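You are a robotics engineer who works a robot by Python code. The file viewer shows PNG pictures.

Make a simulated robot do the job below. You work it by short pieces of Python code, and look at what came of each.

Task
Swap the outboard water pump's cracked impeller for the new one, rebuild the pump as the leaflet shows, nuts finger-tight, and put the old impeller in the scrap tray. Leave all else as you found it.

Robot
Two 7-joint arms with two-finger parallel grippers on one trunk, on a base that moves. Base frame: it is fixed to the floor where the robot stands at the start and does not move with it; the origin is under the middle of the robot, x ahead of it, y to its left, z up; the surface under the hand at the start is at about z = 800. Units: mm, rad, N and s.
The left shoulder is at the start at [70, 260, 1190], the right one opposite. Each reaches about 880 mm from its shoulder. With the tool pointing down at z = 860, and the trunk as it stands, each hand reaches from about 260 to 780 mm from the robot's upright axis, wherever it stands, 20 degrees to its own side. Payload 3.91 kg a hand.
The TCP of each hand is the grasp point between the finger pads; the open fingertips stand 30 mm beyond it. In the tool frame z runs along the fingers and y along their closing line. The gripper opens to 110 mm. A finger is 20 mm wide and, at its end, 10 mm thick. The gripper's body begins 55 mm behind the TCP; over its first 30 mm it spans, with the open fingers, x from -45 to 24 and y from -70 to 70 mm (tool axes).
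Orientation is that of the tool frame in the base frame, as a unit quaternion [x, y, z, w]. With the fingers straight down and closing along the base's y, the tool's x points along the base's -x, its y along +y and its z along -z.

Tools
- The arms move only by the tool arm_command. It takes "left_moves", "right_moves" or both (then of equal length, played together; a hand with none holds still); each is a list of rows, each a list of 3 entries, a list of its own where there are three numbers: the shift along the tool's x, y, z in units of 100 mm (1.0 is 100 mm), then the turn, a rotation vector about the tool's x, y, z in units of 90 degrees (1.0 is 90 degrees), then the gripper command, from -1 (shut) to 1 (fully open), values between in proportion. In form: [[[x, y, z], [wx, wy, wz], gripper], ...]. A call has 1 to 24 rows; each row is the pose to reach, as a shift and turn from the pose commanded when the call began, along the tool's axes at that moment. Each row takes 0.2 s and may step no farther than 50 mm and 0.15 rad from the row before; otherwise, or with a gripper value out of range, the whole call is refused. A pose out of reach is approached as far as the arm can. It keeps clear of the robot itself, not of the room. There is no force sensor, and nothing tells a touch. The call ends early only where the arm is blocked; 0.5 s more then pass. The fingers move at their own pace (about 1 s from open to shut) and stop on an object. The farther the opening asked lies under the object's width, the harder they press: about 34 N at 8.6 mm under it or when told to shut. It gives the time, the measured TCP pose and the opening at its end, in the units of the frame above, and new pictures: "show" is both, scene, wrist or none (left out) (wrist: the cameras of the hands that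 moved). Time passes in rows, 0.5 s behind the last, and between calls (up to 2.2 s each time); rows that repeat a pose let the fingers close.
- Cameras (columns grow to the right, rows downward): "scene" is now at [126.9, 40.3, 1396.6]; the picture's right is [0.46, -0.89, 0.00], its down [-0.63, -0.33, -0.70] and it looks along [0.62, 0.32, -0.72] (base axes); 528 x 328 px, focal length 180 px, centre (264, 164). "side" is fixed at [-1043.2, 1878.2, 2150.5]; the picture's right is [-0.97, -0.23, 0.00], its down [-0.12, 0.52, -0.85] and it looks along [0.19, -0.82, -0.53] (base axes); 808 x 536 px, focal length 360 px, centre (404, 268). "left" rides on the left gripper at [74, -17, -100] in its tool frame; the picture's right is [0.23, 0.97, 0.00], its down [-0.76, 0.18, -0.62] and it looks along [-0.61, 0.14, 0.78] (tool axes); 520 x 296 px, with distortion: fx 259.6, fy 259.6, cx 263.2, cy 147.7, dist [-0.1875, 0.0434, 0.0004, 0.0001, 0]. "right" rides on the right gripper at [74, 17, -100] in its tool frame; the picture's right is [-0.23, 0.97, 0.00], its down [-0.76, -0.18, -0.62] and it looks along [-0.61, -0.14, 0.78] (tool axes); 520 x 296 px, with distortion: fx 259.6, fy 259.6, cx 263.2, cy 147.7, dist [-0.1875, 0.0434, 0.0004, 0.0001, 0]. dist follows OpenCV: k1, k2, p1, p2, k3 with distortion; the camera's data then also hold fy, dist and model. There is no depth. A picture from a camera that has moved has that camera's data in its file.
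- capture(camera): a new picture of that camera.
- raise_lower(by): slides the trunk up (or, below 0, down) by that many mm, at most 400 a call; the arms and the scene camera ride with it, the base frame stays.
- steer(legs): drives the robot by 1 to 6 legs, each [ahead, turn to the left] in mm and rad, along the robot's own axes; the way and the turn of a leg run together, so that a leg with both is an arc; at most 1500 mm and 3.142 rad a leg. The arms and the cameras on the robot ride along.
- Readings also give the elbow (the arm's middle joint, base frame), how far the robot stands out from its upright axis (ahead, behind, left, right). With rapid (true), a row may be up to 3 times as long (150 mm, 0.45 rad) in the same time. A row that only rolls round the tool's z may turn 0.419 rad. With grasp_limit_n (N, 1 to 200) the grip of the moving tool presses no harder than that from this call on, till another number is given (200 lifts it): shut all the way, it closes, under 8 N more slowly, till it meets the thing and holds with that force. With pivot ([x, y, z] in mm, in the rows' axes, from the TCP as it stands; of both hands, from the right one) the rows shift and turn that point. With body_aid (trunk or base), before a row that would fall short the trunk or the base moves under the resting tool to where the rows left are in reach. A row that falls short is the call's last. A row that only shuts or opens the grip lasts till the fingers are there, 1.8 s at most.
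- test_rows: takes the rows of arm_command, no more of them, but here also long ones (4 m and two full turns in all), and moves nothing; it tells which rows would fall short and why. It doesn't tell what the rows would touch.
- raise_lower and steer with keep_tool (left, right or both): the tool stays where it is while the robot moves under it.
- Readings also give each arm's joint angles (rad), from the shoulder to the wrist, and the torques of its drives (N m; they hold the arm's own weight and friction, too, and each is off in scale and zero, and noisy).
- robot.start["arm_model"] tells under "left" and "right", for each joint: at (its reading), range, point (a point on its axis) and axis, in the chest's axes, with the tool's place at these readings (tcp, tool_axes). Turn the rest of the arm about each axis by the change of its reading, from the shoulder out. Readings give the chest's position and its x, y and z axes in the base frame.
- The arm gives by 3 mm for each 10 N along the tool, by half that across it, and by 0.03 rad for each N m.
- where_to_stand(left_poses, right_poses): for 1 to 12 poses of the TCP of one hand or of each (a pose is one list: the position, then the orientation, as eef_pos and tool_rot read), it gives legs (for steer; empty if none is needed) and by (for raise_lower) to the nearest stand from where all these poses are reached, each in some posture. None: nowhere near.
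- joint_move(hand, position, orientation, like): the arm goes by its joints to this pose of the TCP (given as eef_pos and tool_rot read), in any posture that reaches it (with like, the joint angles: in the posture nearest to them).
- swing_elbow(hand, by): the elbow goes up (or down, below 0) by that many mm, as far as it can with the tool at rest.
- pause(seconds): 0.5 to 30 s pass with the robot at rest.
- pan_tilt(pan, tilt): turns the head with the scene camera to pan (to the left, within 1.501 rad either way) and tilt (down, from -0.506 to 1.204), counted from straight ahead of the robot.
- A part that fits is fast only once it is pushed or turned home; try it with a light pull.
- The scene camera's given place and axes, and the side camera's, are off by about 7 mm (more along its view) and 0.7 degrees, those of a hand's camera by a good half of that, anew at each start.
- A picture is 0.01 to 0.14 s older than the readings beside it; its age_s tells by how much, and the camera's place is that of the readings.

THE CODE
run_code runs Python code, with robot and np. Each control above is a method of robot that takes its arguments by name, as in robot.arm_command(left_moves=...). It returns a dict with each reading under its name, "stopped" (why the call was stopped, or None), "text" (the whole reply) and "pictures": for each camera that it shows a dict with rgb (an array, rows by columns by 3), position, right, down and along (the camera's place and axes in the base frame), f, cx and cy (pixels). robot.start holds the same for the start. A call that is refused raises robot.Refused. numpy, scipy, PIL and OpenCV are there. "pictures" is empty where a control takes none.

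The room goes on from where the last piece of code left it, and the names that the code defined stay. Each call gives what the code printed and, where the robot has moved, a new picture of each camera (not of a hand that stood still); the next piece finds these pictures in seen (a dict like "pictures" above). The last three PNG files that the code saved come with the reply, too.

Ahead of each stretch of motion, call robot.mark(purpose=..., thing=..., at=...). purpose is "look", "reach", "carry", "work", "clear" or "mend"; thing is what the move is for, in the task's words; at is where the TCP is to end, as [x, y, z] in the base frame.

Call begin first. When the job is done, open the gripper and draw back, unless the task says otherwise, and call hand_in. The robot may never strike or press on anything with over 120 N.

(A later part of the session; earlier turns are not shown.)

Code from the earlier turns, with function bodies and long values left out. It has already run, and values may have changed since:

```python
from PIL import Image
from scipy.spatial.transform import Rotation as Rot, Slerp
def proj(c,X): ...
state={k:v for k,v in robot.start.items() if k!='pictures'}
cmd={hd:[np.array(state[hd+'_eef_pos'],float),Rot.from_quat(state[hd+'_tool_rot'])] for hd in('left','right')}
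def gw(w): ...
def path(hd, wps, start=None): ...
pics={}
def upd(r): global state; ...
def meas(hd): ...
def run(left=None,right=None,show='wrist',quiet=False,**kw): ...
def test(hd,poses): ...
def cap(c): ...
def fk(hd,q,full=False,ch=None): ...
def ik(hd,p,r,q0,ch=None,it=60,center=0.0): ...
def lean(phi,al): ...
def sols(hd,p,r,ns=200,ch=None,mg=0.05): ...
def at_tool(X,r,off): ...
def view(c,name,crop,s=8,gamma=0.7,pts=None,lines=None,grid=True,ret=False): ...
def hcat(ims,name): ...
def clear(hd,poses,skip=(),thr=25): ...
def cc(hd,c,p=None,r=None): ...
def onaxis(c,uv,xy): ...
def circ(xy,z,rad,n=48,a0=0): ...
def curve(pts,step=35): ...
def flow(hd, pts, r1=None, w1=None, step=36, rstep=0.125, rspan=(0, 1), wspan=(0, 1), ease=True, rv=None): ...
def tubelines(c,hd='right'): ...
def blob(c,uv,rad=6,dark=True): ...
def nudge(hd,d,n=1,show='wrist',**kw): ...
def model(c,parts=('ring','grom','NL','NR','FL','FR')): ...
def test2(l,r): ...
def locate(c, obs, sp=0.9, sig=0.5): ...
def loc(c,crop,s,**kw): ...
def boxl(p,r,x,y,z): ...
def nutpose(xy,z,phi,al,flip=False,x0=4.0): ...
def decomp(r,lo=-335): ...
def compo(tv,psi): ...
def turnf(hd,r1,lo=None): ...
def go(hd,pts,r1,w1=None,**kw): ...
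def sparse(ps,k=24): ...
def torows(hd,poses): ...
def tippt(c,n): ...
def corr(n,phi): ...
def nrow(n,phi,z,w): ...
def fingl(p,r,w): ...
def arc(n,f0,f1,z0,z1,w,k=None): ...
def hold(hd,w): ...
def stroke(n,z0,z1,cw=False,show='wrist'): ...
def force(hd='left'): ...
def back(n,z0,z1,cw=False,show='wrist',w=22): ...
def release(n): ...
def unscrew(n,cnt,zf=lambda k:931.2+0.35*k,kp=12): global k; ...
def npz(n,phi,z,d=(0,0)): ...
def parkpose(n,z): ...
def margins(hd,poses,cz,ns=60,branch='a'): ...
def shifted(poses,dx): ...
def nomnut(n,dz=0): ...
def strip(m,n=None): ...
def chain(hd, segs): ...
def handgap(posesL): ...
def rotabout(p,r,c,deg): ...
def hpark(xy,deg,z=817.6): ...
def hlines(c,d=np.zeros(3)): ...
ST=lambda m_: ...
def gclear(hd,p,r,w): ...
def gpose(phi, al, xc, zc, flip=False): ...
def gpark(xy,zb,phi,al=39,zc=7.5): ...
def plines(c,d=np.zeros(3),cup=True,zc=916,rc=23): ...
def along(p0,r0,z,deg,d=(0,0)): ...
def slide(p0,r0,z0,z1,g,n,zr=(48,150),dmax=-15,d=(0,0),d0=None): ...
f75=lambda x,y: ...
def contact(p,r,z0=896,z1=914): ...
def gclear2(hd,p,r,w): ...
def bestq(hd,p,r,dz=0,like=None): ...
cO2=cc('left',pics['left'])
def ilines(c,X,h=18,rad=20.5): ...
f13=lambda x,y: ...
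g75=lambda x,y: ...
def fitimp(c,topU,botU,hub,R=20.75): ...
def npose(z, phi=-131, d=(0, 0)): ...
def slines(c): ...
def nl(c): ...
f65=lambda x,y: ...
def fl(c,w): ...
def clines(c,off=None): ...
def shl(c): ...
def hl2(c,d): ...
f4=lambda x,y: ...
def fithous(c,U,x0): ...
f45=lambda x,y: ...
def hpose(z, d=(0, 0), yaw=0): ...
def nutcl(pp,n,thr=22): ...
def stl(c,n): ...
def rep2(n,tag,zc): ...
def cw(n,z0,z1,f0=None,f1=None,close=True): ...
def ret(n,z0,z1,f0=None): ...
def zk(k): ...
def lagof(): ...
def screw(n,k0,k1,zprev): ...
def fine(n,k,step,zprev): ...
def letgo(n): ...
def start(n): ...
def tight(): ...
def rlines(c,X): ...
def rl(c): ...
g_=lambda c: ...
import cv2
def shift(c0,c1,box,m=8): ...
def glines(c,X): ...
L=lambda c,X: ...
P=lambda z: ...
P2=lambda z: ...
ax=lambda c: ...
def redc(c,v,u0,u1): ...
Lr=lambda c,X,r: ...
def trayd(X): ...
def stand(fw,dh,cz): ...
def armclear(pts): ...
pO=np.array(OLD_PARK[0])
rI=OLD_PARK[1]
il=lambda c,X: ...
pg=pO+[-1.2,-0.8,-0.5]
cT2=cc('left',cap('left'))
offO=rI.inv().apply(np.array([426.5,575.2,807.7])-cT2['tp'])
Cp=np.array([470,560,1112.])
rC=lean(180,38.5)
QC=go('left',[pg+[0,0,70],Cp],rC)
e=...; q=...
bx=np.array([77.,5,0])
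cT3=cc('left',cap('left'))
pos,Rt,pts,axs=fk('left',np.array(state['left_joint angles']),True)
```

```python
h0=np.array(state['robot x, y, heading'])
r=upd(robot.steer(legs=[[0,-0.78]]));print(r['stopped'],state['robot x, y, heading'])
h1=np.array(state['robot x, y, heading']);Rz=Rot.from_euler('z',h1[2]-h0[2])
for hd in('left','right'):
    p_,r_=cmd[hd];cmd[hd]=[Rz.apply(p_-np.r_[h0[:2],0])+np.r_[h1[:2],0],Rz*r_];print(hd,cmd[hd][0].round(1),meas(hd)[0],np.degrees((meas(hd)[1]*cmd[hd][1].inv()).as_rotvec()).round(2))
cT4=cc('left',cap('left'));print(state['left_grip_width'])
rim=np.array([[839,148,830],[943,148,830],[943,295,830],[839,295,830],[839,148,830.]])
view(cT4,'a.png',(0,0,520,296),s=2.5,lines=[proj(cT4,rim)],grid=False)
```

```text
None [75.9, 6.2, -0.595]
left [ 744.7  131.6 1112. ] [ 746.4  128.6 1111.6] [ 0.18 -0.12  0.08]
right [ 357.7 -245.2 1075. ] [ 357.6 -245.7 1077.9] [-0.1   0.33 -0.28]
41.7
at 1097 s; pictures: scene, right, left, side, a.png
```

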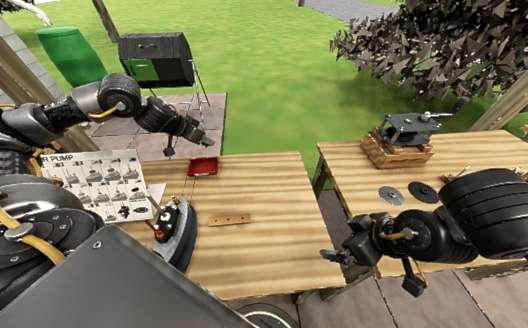

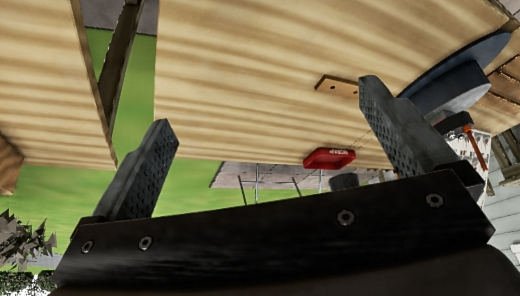

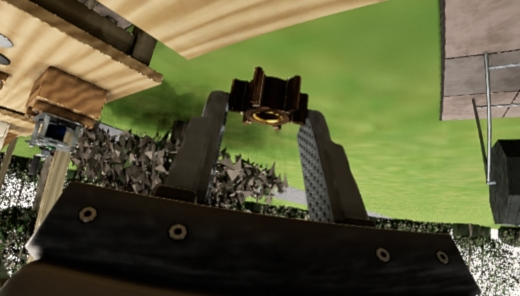

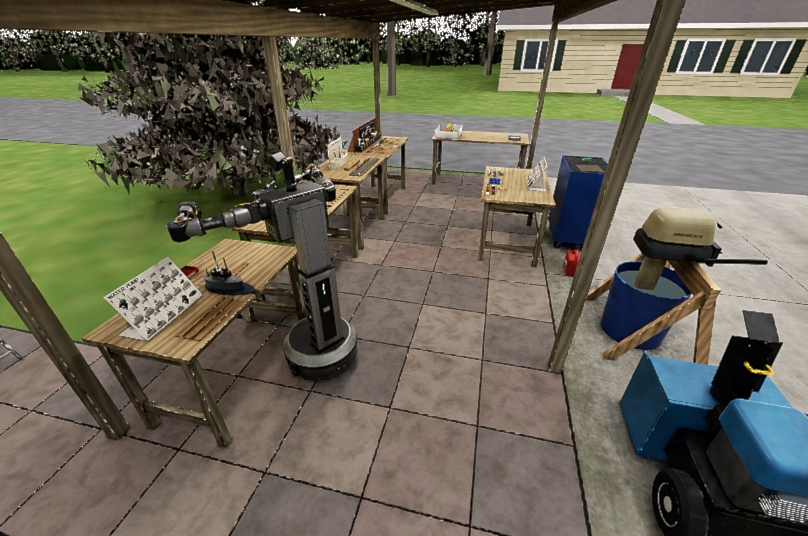

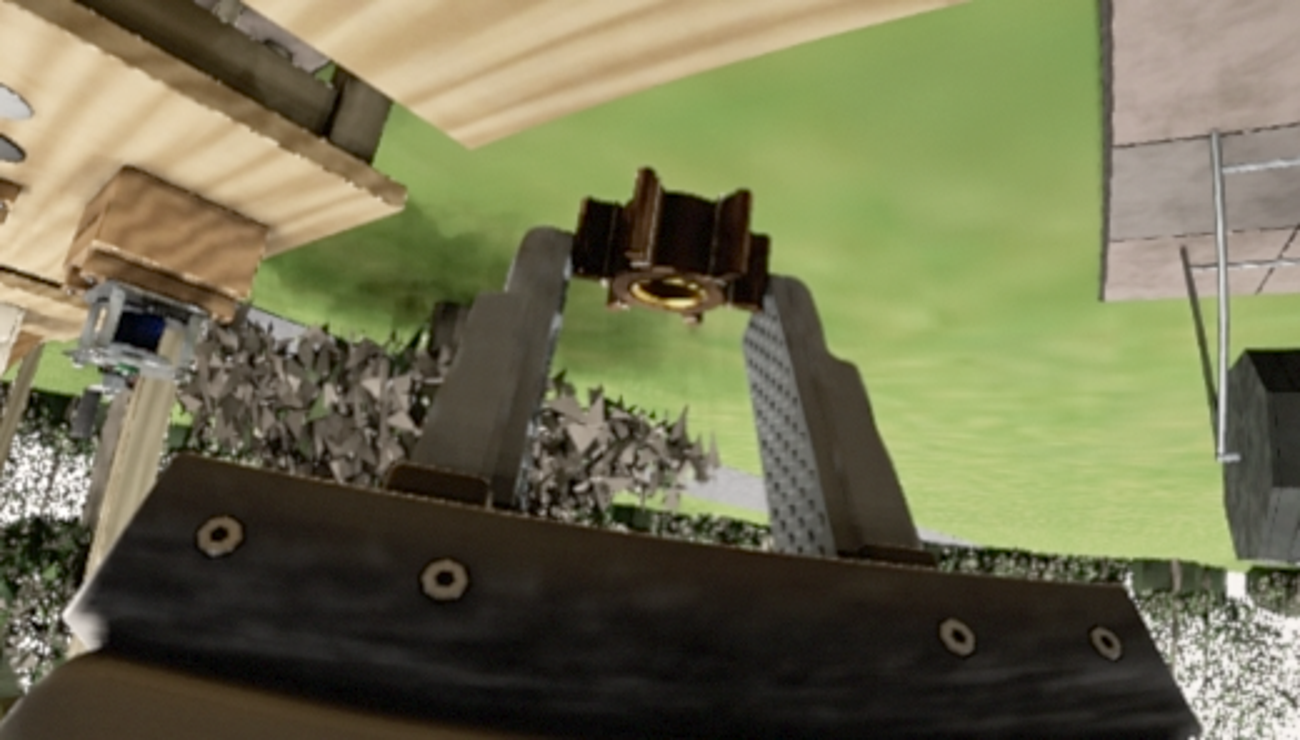

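```python
cr=cc('right',cap('right'));view(cr,'a.png',(290,135,370,185),s=11,lines=[proj(cr,rim)])
rS=lean(172,38.5);pS=at_tool([890,219,803],rS,offO);hS=pS+[-6,0,48]
QD=go('left',[[835,195,1000],hS],rS,rspan=(0,0.8))
print(pS,len(QD),clear('left',QD,skip=('oldP',),thr=60),test('left',QD+[(pS,rS,gw(0))]))
q=np.array(state['left_joint angles'])
for p,r,g in QD+[(pS,rS,0)]:
    q,e,_=ik('left',p,r,q,center=0.02);pts=fk('left',q,True)[2];print(p.round(0),q.round(2),pts[3].round(0),round(armclear(pts)))
```

```text
[880.96 220.28 838.02] 10 {('fing', 'tray'): (50.3, 9), ('fing', 'table'): (57.3, 9)} every row is in reach
[ 754.  138. 1101.] [ 1.22  1.5  -1.14  2.11 -1.05 -0.26  1.97] [ 537.  461. 1294.] 154
[ 769.  149. 1082.] [ 1.19  1.49 -1.17  2.06 -1.01 -0.31  1.98] [ 539.  459. 1290.] 145
[ 788.  162. 1059.] [ 1.15  1.47 -1.2   1.99 -0.96 -0.36  1.99] [ 543.  455. 1284.] 135
[ 806.  175. 1035.] [ 1.11  1.45 -1.23  1.91 -0.9  -0.4   2.  ] [ 547.  450. 1277.] 125
[ 824.  187. 1011.] [ 1.06  1.42 -1.25  1.84 -0.84 -0.45  2.01] [ 552.  444. 1268.] 116
[838. 197. 984.] [ 1.02  1.39 -1.28  1.76 -0.76 -0.5   2.04] [ 558.  436. 1257.] 105
[850. 205. 955.] [ 0.96  1.35 -1.3   1.69 -0.68 -0.55  2.06] [ 564.  427. 1243.] 93
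[861. 212. 925.] [ 0.91  1.31 -1.31  1.61 -0.59 -0.56  2.05] [ 568.  418. 1228.] 81
[870. 217. 901.] [ 0.87  1.27 -1.33  1.52 -0.51 -0.52  2.  ] [ 570.  411. 1215.] 70
[875. 220. 886.] [ 0.84  1.25 -1.33  1.47 -0.47 -0.5   1.97] [ 572.  406. 1207.] 63
[881. 220. 838.] [ 0.78  1.16 -1.35  1.32 -0.36 -0.45  1.91] [ 575.  386. 1178.] 54
at 1097 s; pictures: scene, side, a.png
```

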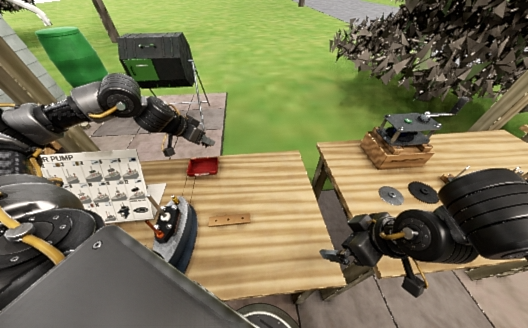

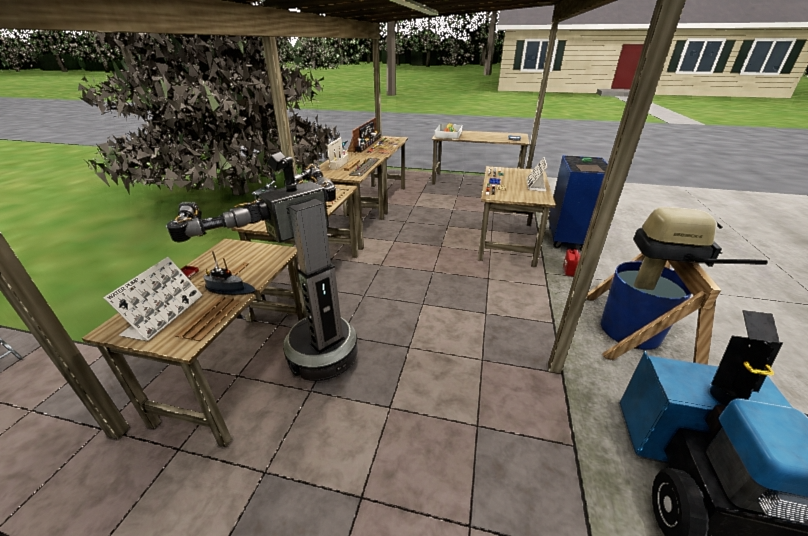

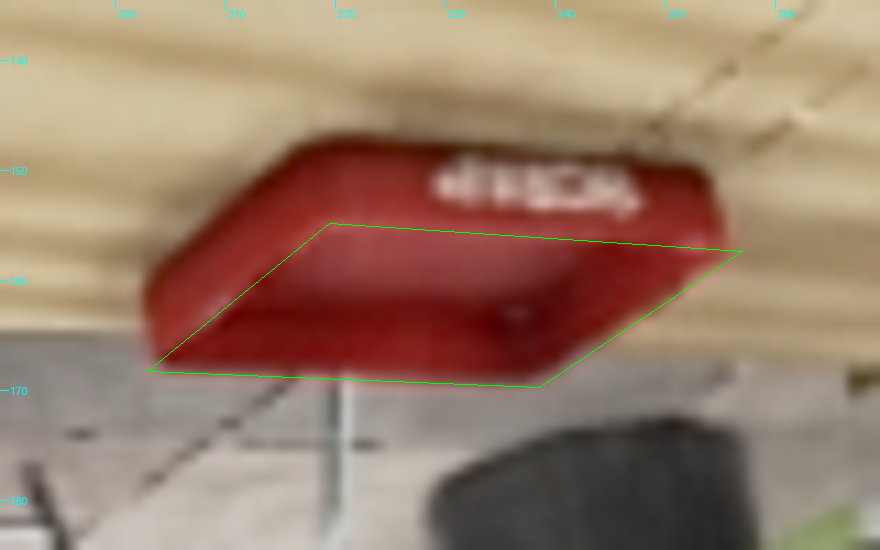

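```python
robot.mark(purpose='carry',thing='old impeller',at=[float(x) for x in pS])
run(left=QD)
cT5=cc('left',cap('left'));print(state['left_elbow'],state['chest position'])
pts=fk('left',np.array(state['left_joint angles']),True)[2];print(armclear(pts))
flo=np.array([[846,155,802],[936,155,802],[936,288,802],[846,288,802],[846,155,802.]])
view(cT5,'a.png',(100,0,440,200),s=4,gamma=0.6,lines=[proj(cT5,rim),proj(cT5,flo),proj(cT5,circ([890,219],802,20))])
```

```text
left t 1100.1 pos [874.1 218.  883.6] err [-0.86 -2.28 -2.42] rerr(deg) [ 0.03 -0.15 -0.13] w 41.7 q [ 0.86  1.24 -1.36  1.46 -0.46 -0.5   1.97] tau [12.57 11.57  8.    0.49  1.35 -0.02 -0.01] stopped None
[573.1, 405.1, 1206.3] [75.8, 7.6, 1300.9]
63.34490215611048
at 1100 s; pictures: scene, left, side, a.png
```

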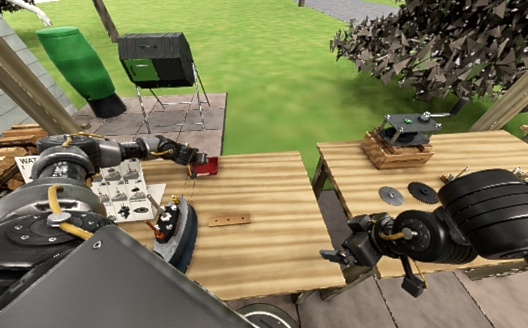

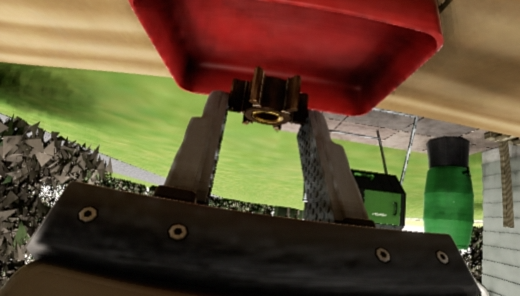

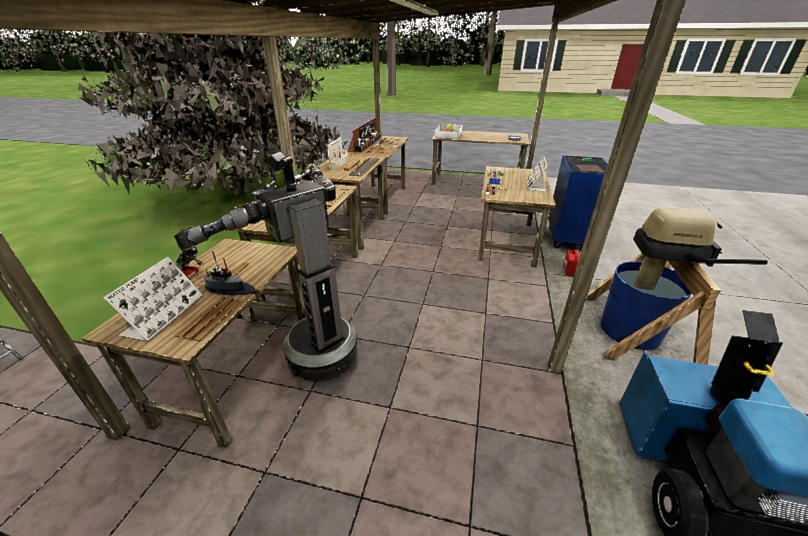

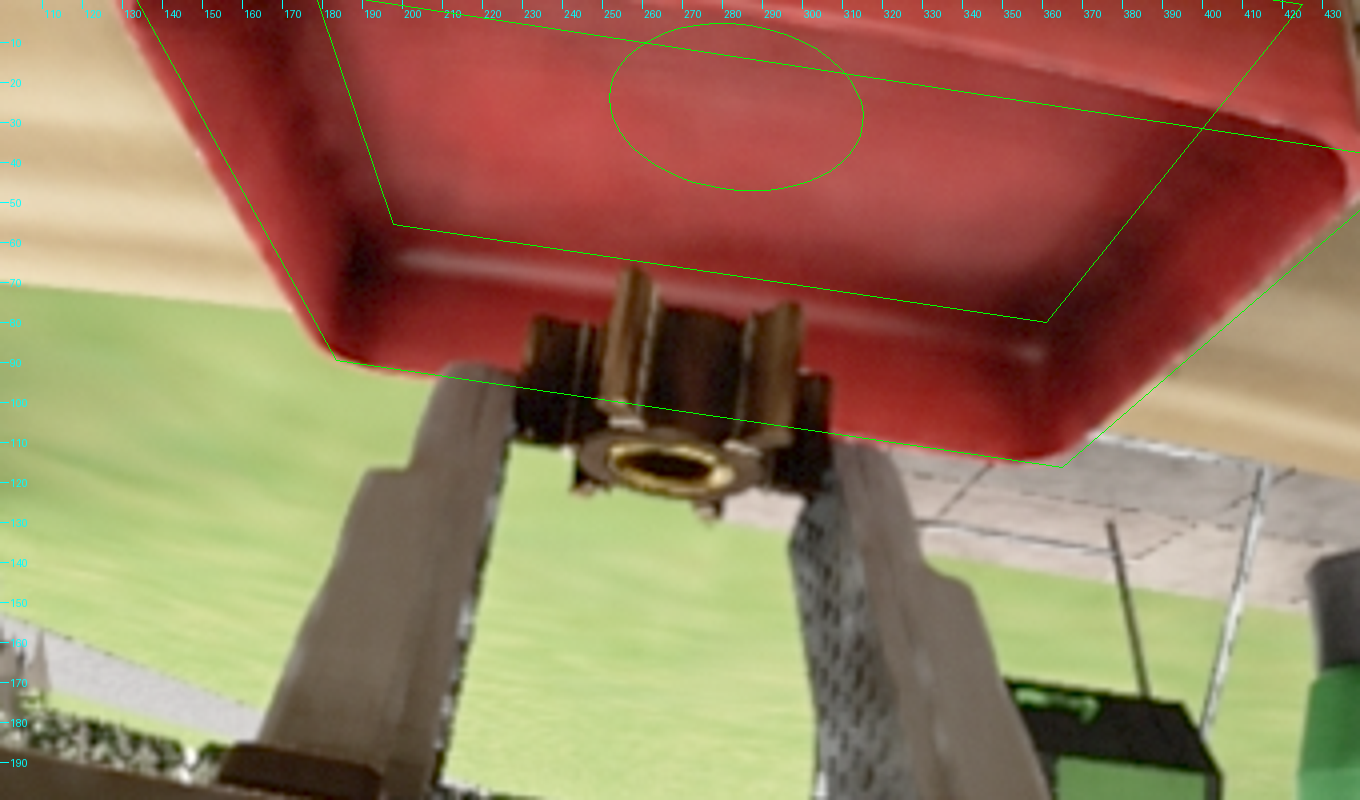

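```python
pD=pS+[0,0,-0.5]
run(left=go('left',[pD+[0,0,10],pD],rS))
cT6=cc('left',cap('left'));print(state['left_elbow'],cT6['tp'],cT6['tp']+cT6['tr'].apply(offO))
view(cT6,'a.png',(150,20,390,170),s=5,gamma=0.6)
```

```text
left t 1101.2 pos [881.8 219.3 841. ] err [ 0.84 -0.98  3.48] rerr(deg) [-0.03 -0.47 -0.01] w 41.7 q [ 0.79  1.16 -1.37  1.32 -0.35 -0.46  1.91] tau [ 8.89 10.6   4.4   0.47 -0.06  0.58 -0.02] stopped None
[575.5, 389.4, 1182.0] [881.29 218.94 841.  ] [890.67 217.64 806.07]
at 1101 s; pictures: scene, left, side, a.png
```

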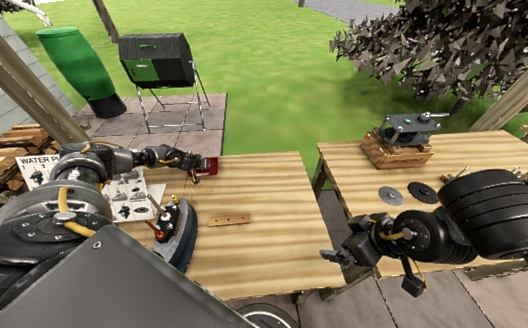

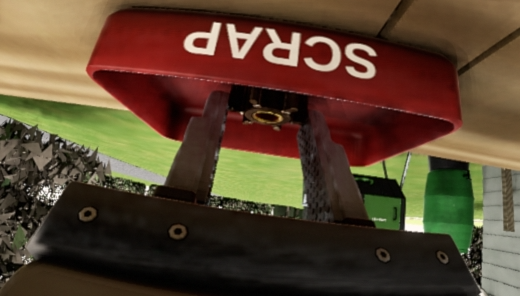

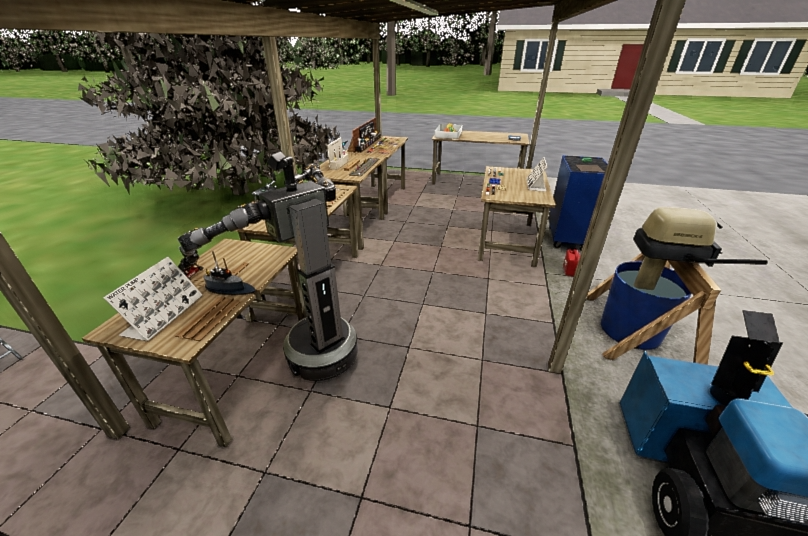

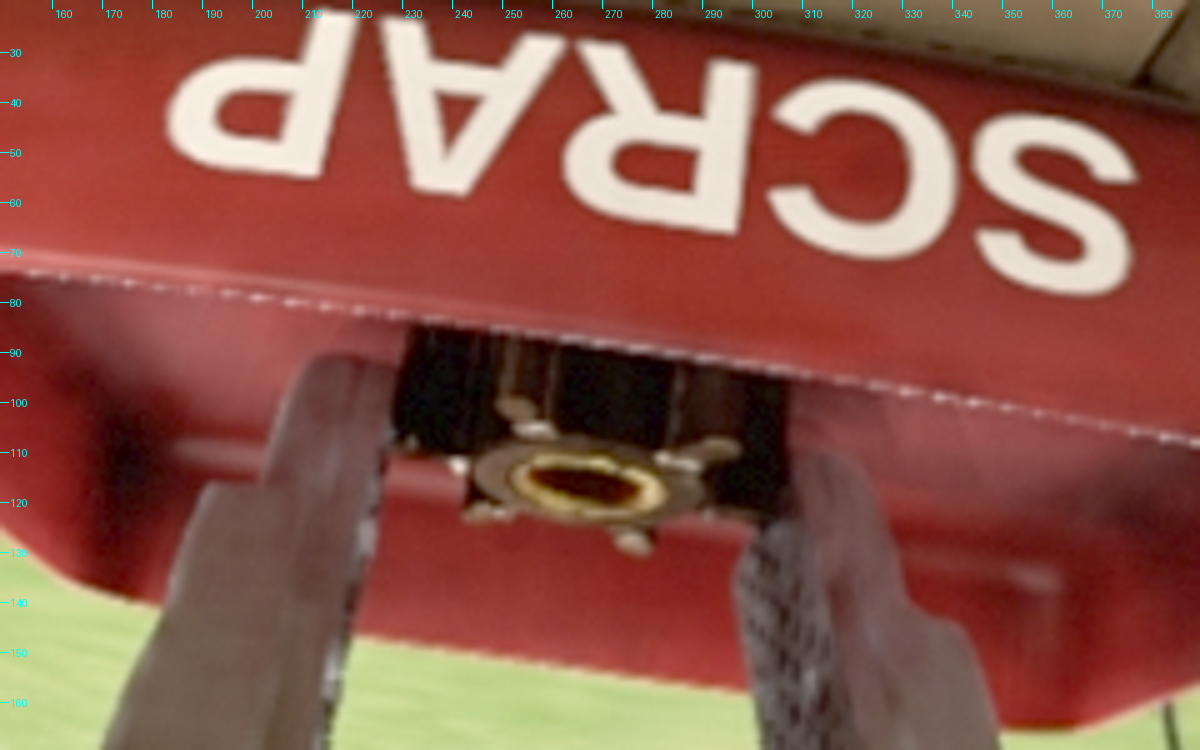

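```python
endL=np.array([770,150,1075.])
robot.mark(purpose='clear',thing='old impeller',at=[float(x) for x in endL])
pU=pD+[0,0,4]
run(left=path('left',[dict(p=pU,w=58,n=1),dict(w=58,n=1)]))
cT7=cc('left',pics['left'])
QE=go('left',[pU+[-10,0,70],[830,195,1000],endL],lean(150,38.5),110,rspan=(0.3,1),wspan=(0.3,0.7))
print(clear('left',QE,skip=('oldP',),thr=40),test('left',QE))
hcat([view(c_,'a.png',(190,60,340,160),s=5,gamma=0.6,ret=True) for c_ in (cT6,cT7)],'a.png')
```

```text
left t 1102.1 pos [882.3 219.4 840.7] err [ 1.34 -0.88 -0.82] rerr(deg) [0.08 0.1  0.13] w 57.6 q [ 0.8   1.16 -1.37  1.32 -0.36 -0.45  1.92] tau [12.78 12.04  7.5  -0.19  1.35  0.14 -0.01] stopped None
{('fing', 'table'): (30.8, 0), ('fing', 'tray'): (29.2, 0)} every row is in reach
at 1102 s; pictures: scene, left, side, a.png
```

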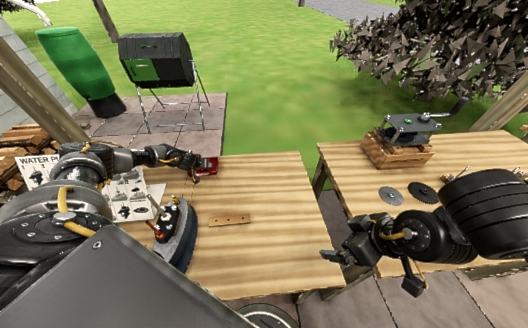

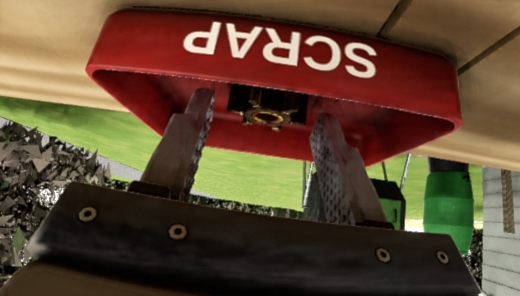

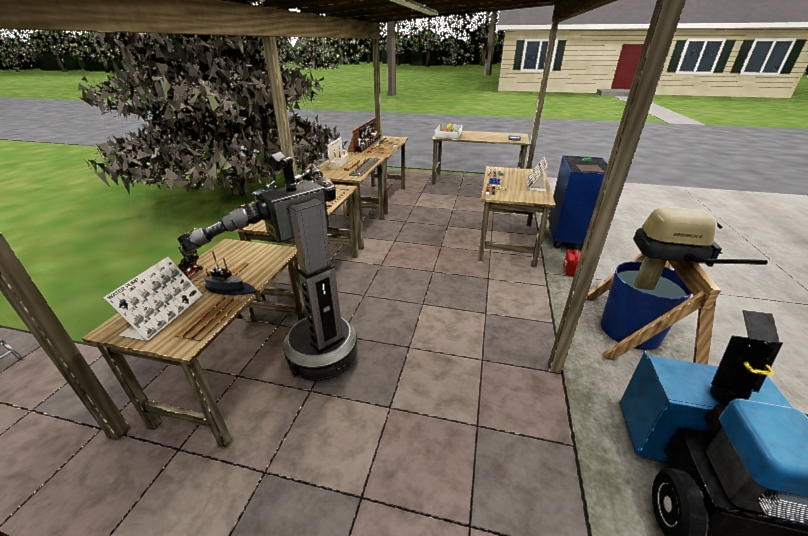

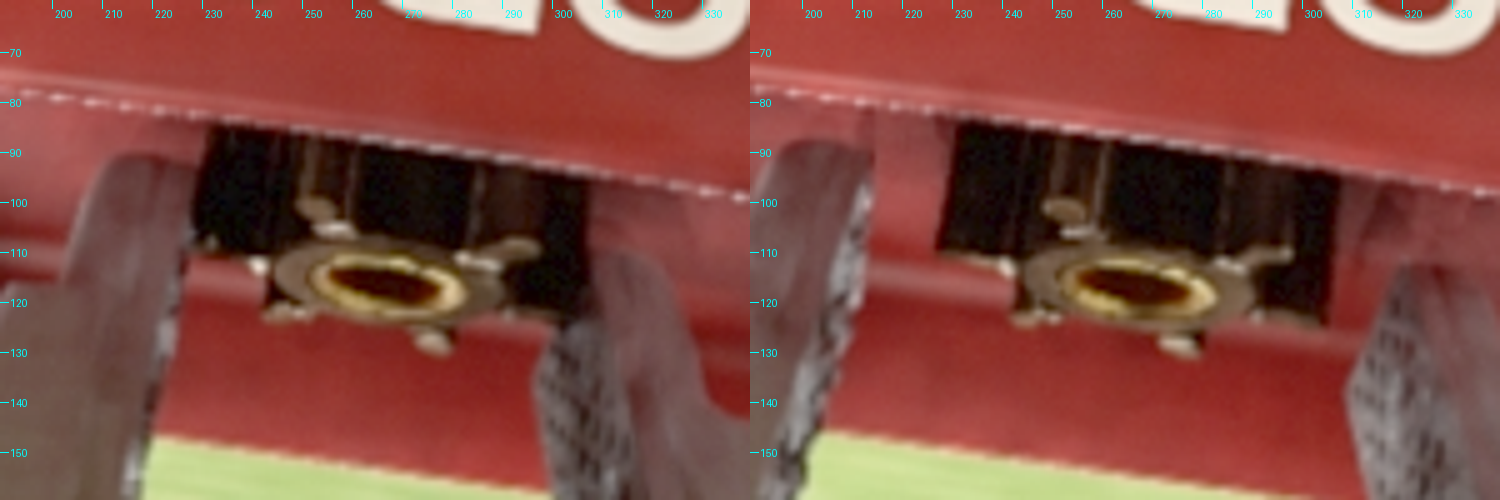

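```python
run(left=QE)
sF=cap('scene');rF=cc('right',cap('right'))
view(sF,'a.png',(20,130,280,300),s=5,gamma=0.8,grid=False)
view(rF,'b.png',(280,10,520,200),s=5,gamma=0.8,grid=False)
print(state['text'])
```

```text
left t 1104.4 pos [ 770.2  147.1 1076.3] err [ 0.2 -2.9  1.3] rerr(deg) [ 0.25 -0.13  0.02] w 109.5 q [ 1.09  1.46 -1.08  2.09 -1.06 -0.44  2.12] tau [ 8.78  6.83  8.21 -0.4   1.41  0.06 -0.11] stopped None
t: 1104.4
left_eef_pos: [770.2, 147.1, 1076.3]
left_tool_rot: [0.245, 0.912, -0.083, 0.319]
left_grip_width: 109.5
left_joint angles: [1.094, 1.457, -1.079, 2.091, -1.056, -0.442, 2.122]
left_joint torques: [8.78, 6.83, 8.21, -0.4, 1.41, 0.06, -0.11]
left_elbow: [544.7, 453.8, 1283.8]
right_eef_pos: [357.6, -246.4, 1077.4]
right_tool_rot: [-0.273, 0.936, 0.063, 0.214]
right_grip_width: 109.8
right_joint angles: [1.676, 0.363, -1.607, 2.438, -1.213, -0.29, 2.45]
right_joint torques: [18.43, -0.51, 6.68, -0.48, 0.62, -0.62, 0.2]
right_elbow: [227.7, -534.8, 1337.5]
left joints allow a turn about the tool's z of: [5.061, -0.873]
trunk travel left (down, up): [-810.0, 130.0]
robot x, y, heading: [75.8, 6.3, -0.595]
stands out: [526.0, 284.0, 705.0, 435.0]
chest position: [75.9, 6.6, 1301.1]
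chest axes: [[0.828, -0.5607, -0.0001], [0.5607, 0.828, -0.0001], [0.0001, 0.0001, 1.0]]
head pan, tilt: [0.48, 0.798]
at 1104 s; pictures: scene, left, side, a.png, b.png
```

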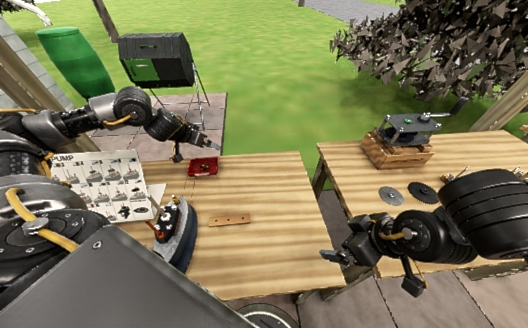

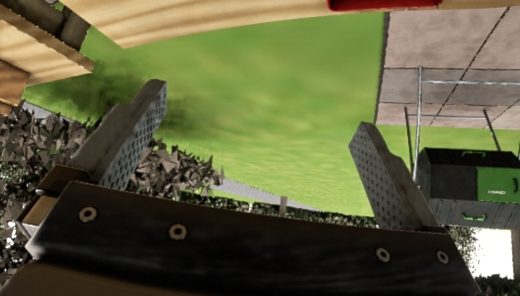

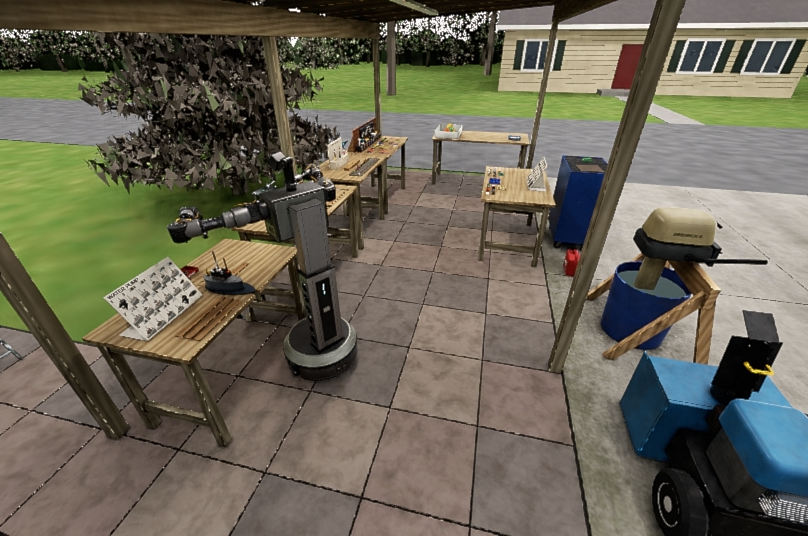

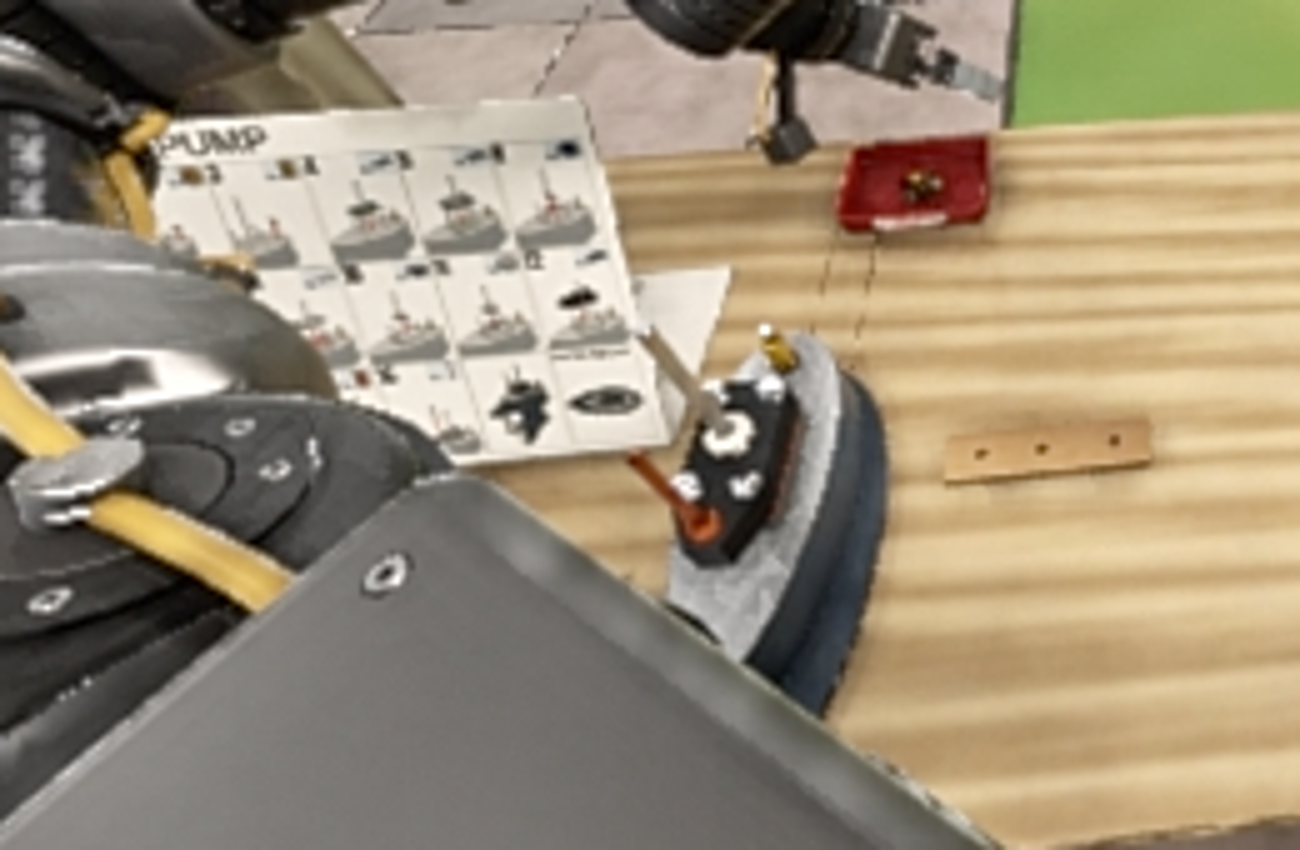

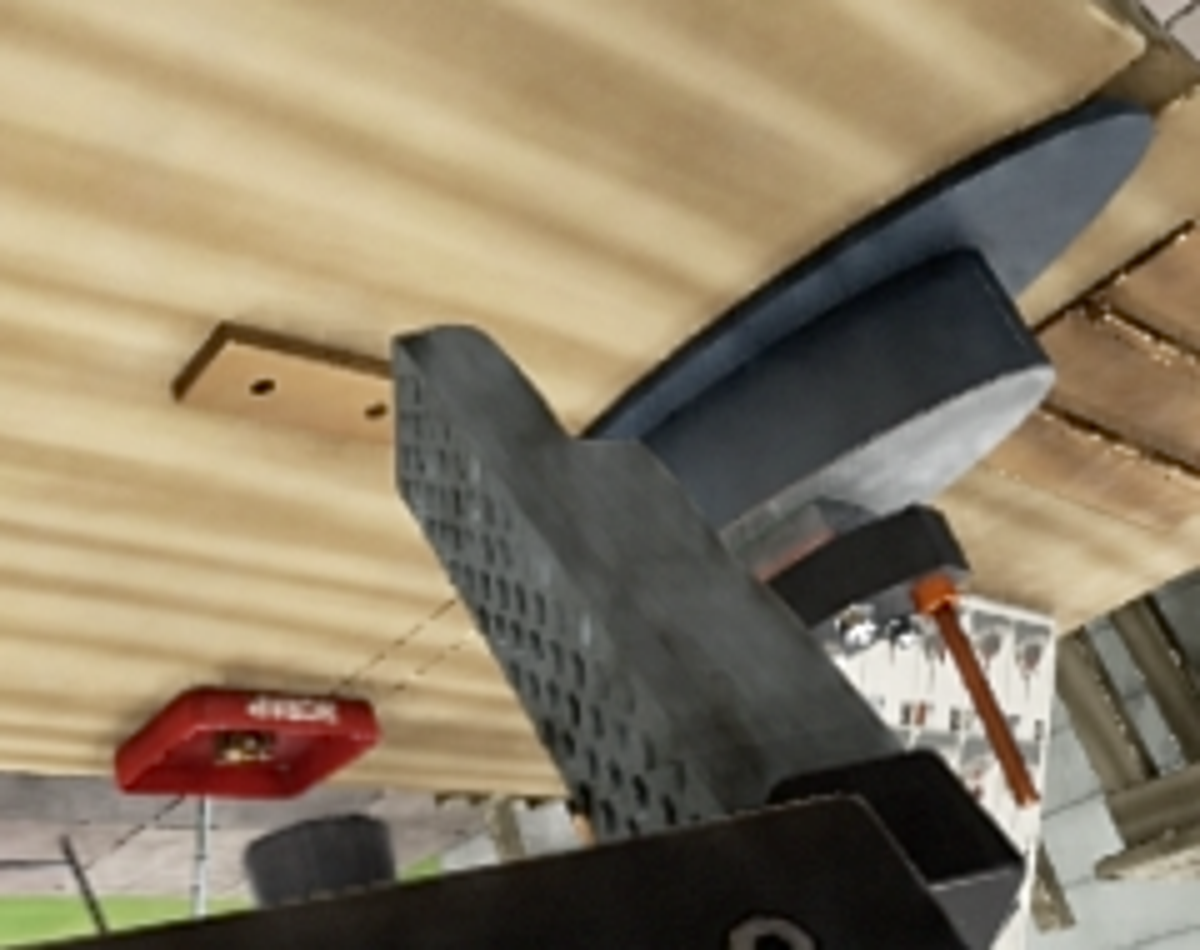

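```python
s0_=robot.start['pictures']['side'];s1_=cap('side')
hcat([view(c_,'a.png',(80,220,310,380),s=4,gamma=0.9,grid=False,ret=True) for c_ in (s0_,s1_)],'a.png')
d=cv2.GaussianBlur(np.abs(np.asarray(s0_['rgb']).astype(float)-np.asarray(s1_['rgb']).astype(float)).mean(2),(0,0),1)
Image.fromarray(np.clip(d*4,0,255).astype(np.uint8)).save('b.png')
print(proj(rF,np.array([[482.38,279.37,1025.5]])))
```

```text
[484.59 169.88]
at 1104 s; pictures: a.png, b.png
```

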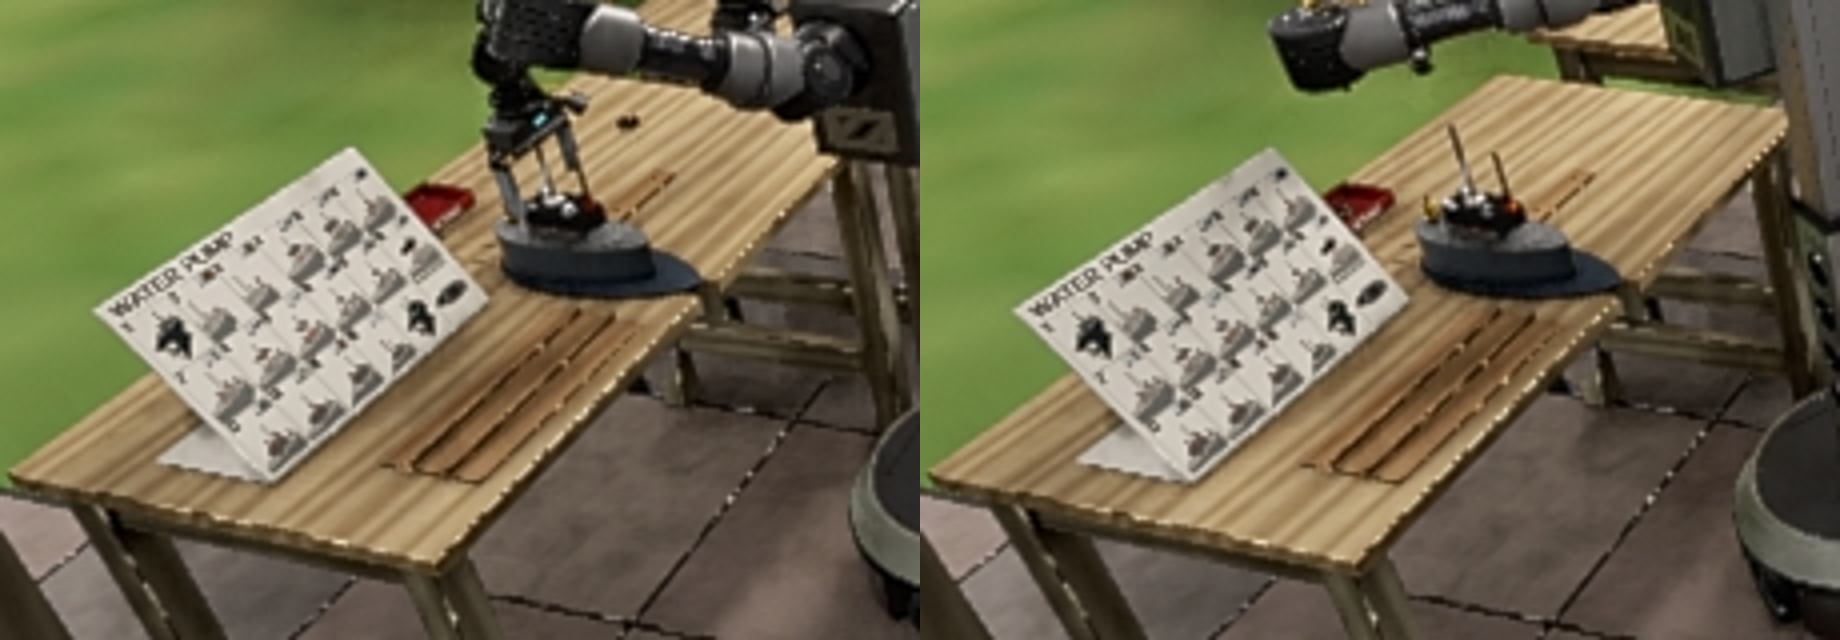

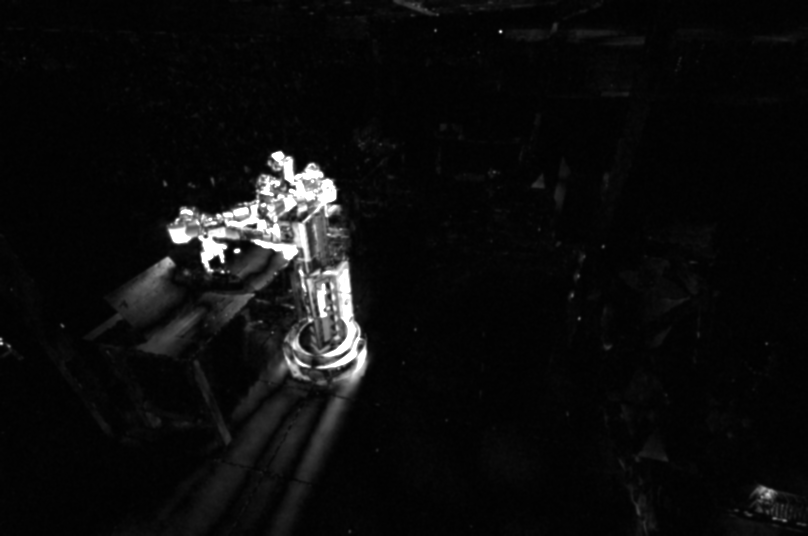

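Request:
hand_in()

```text
Handed in.
```

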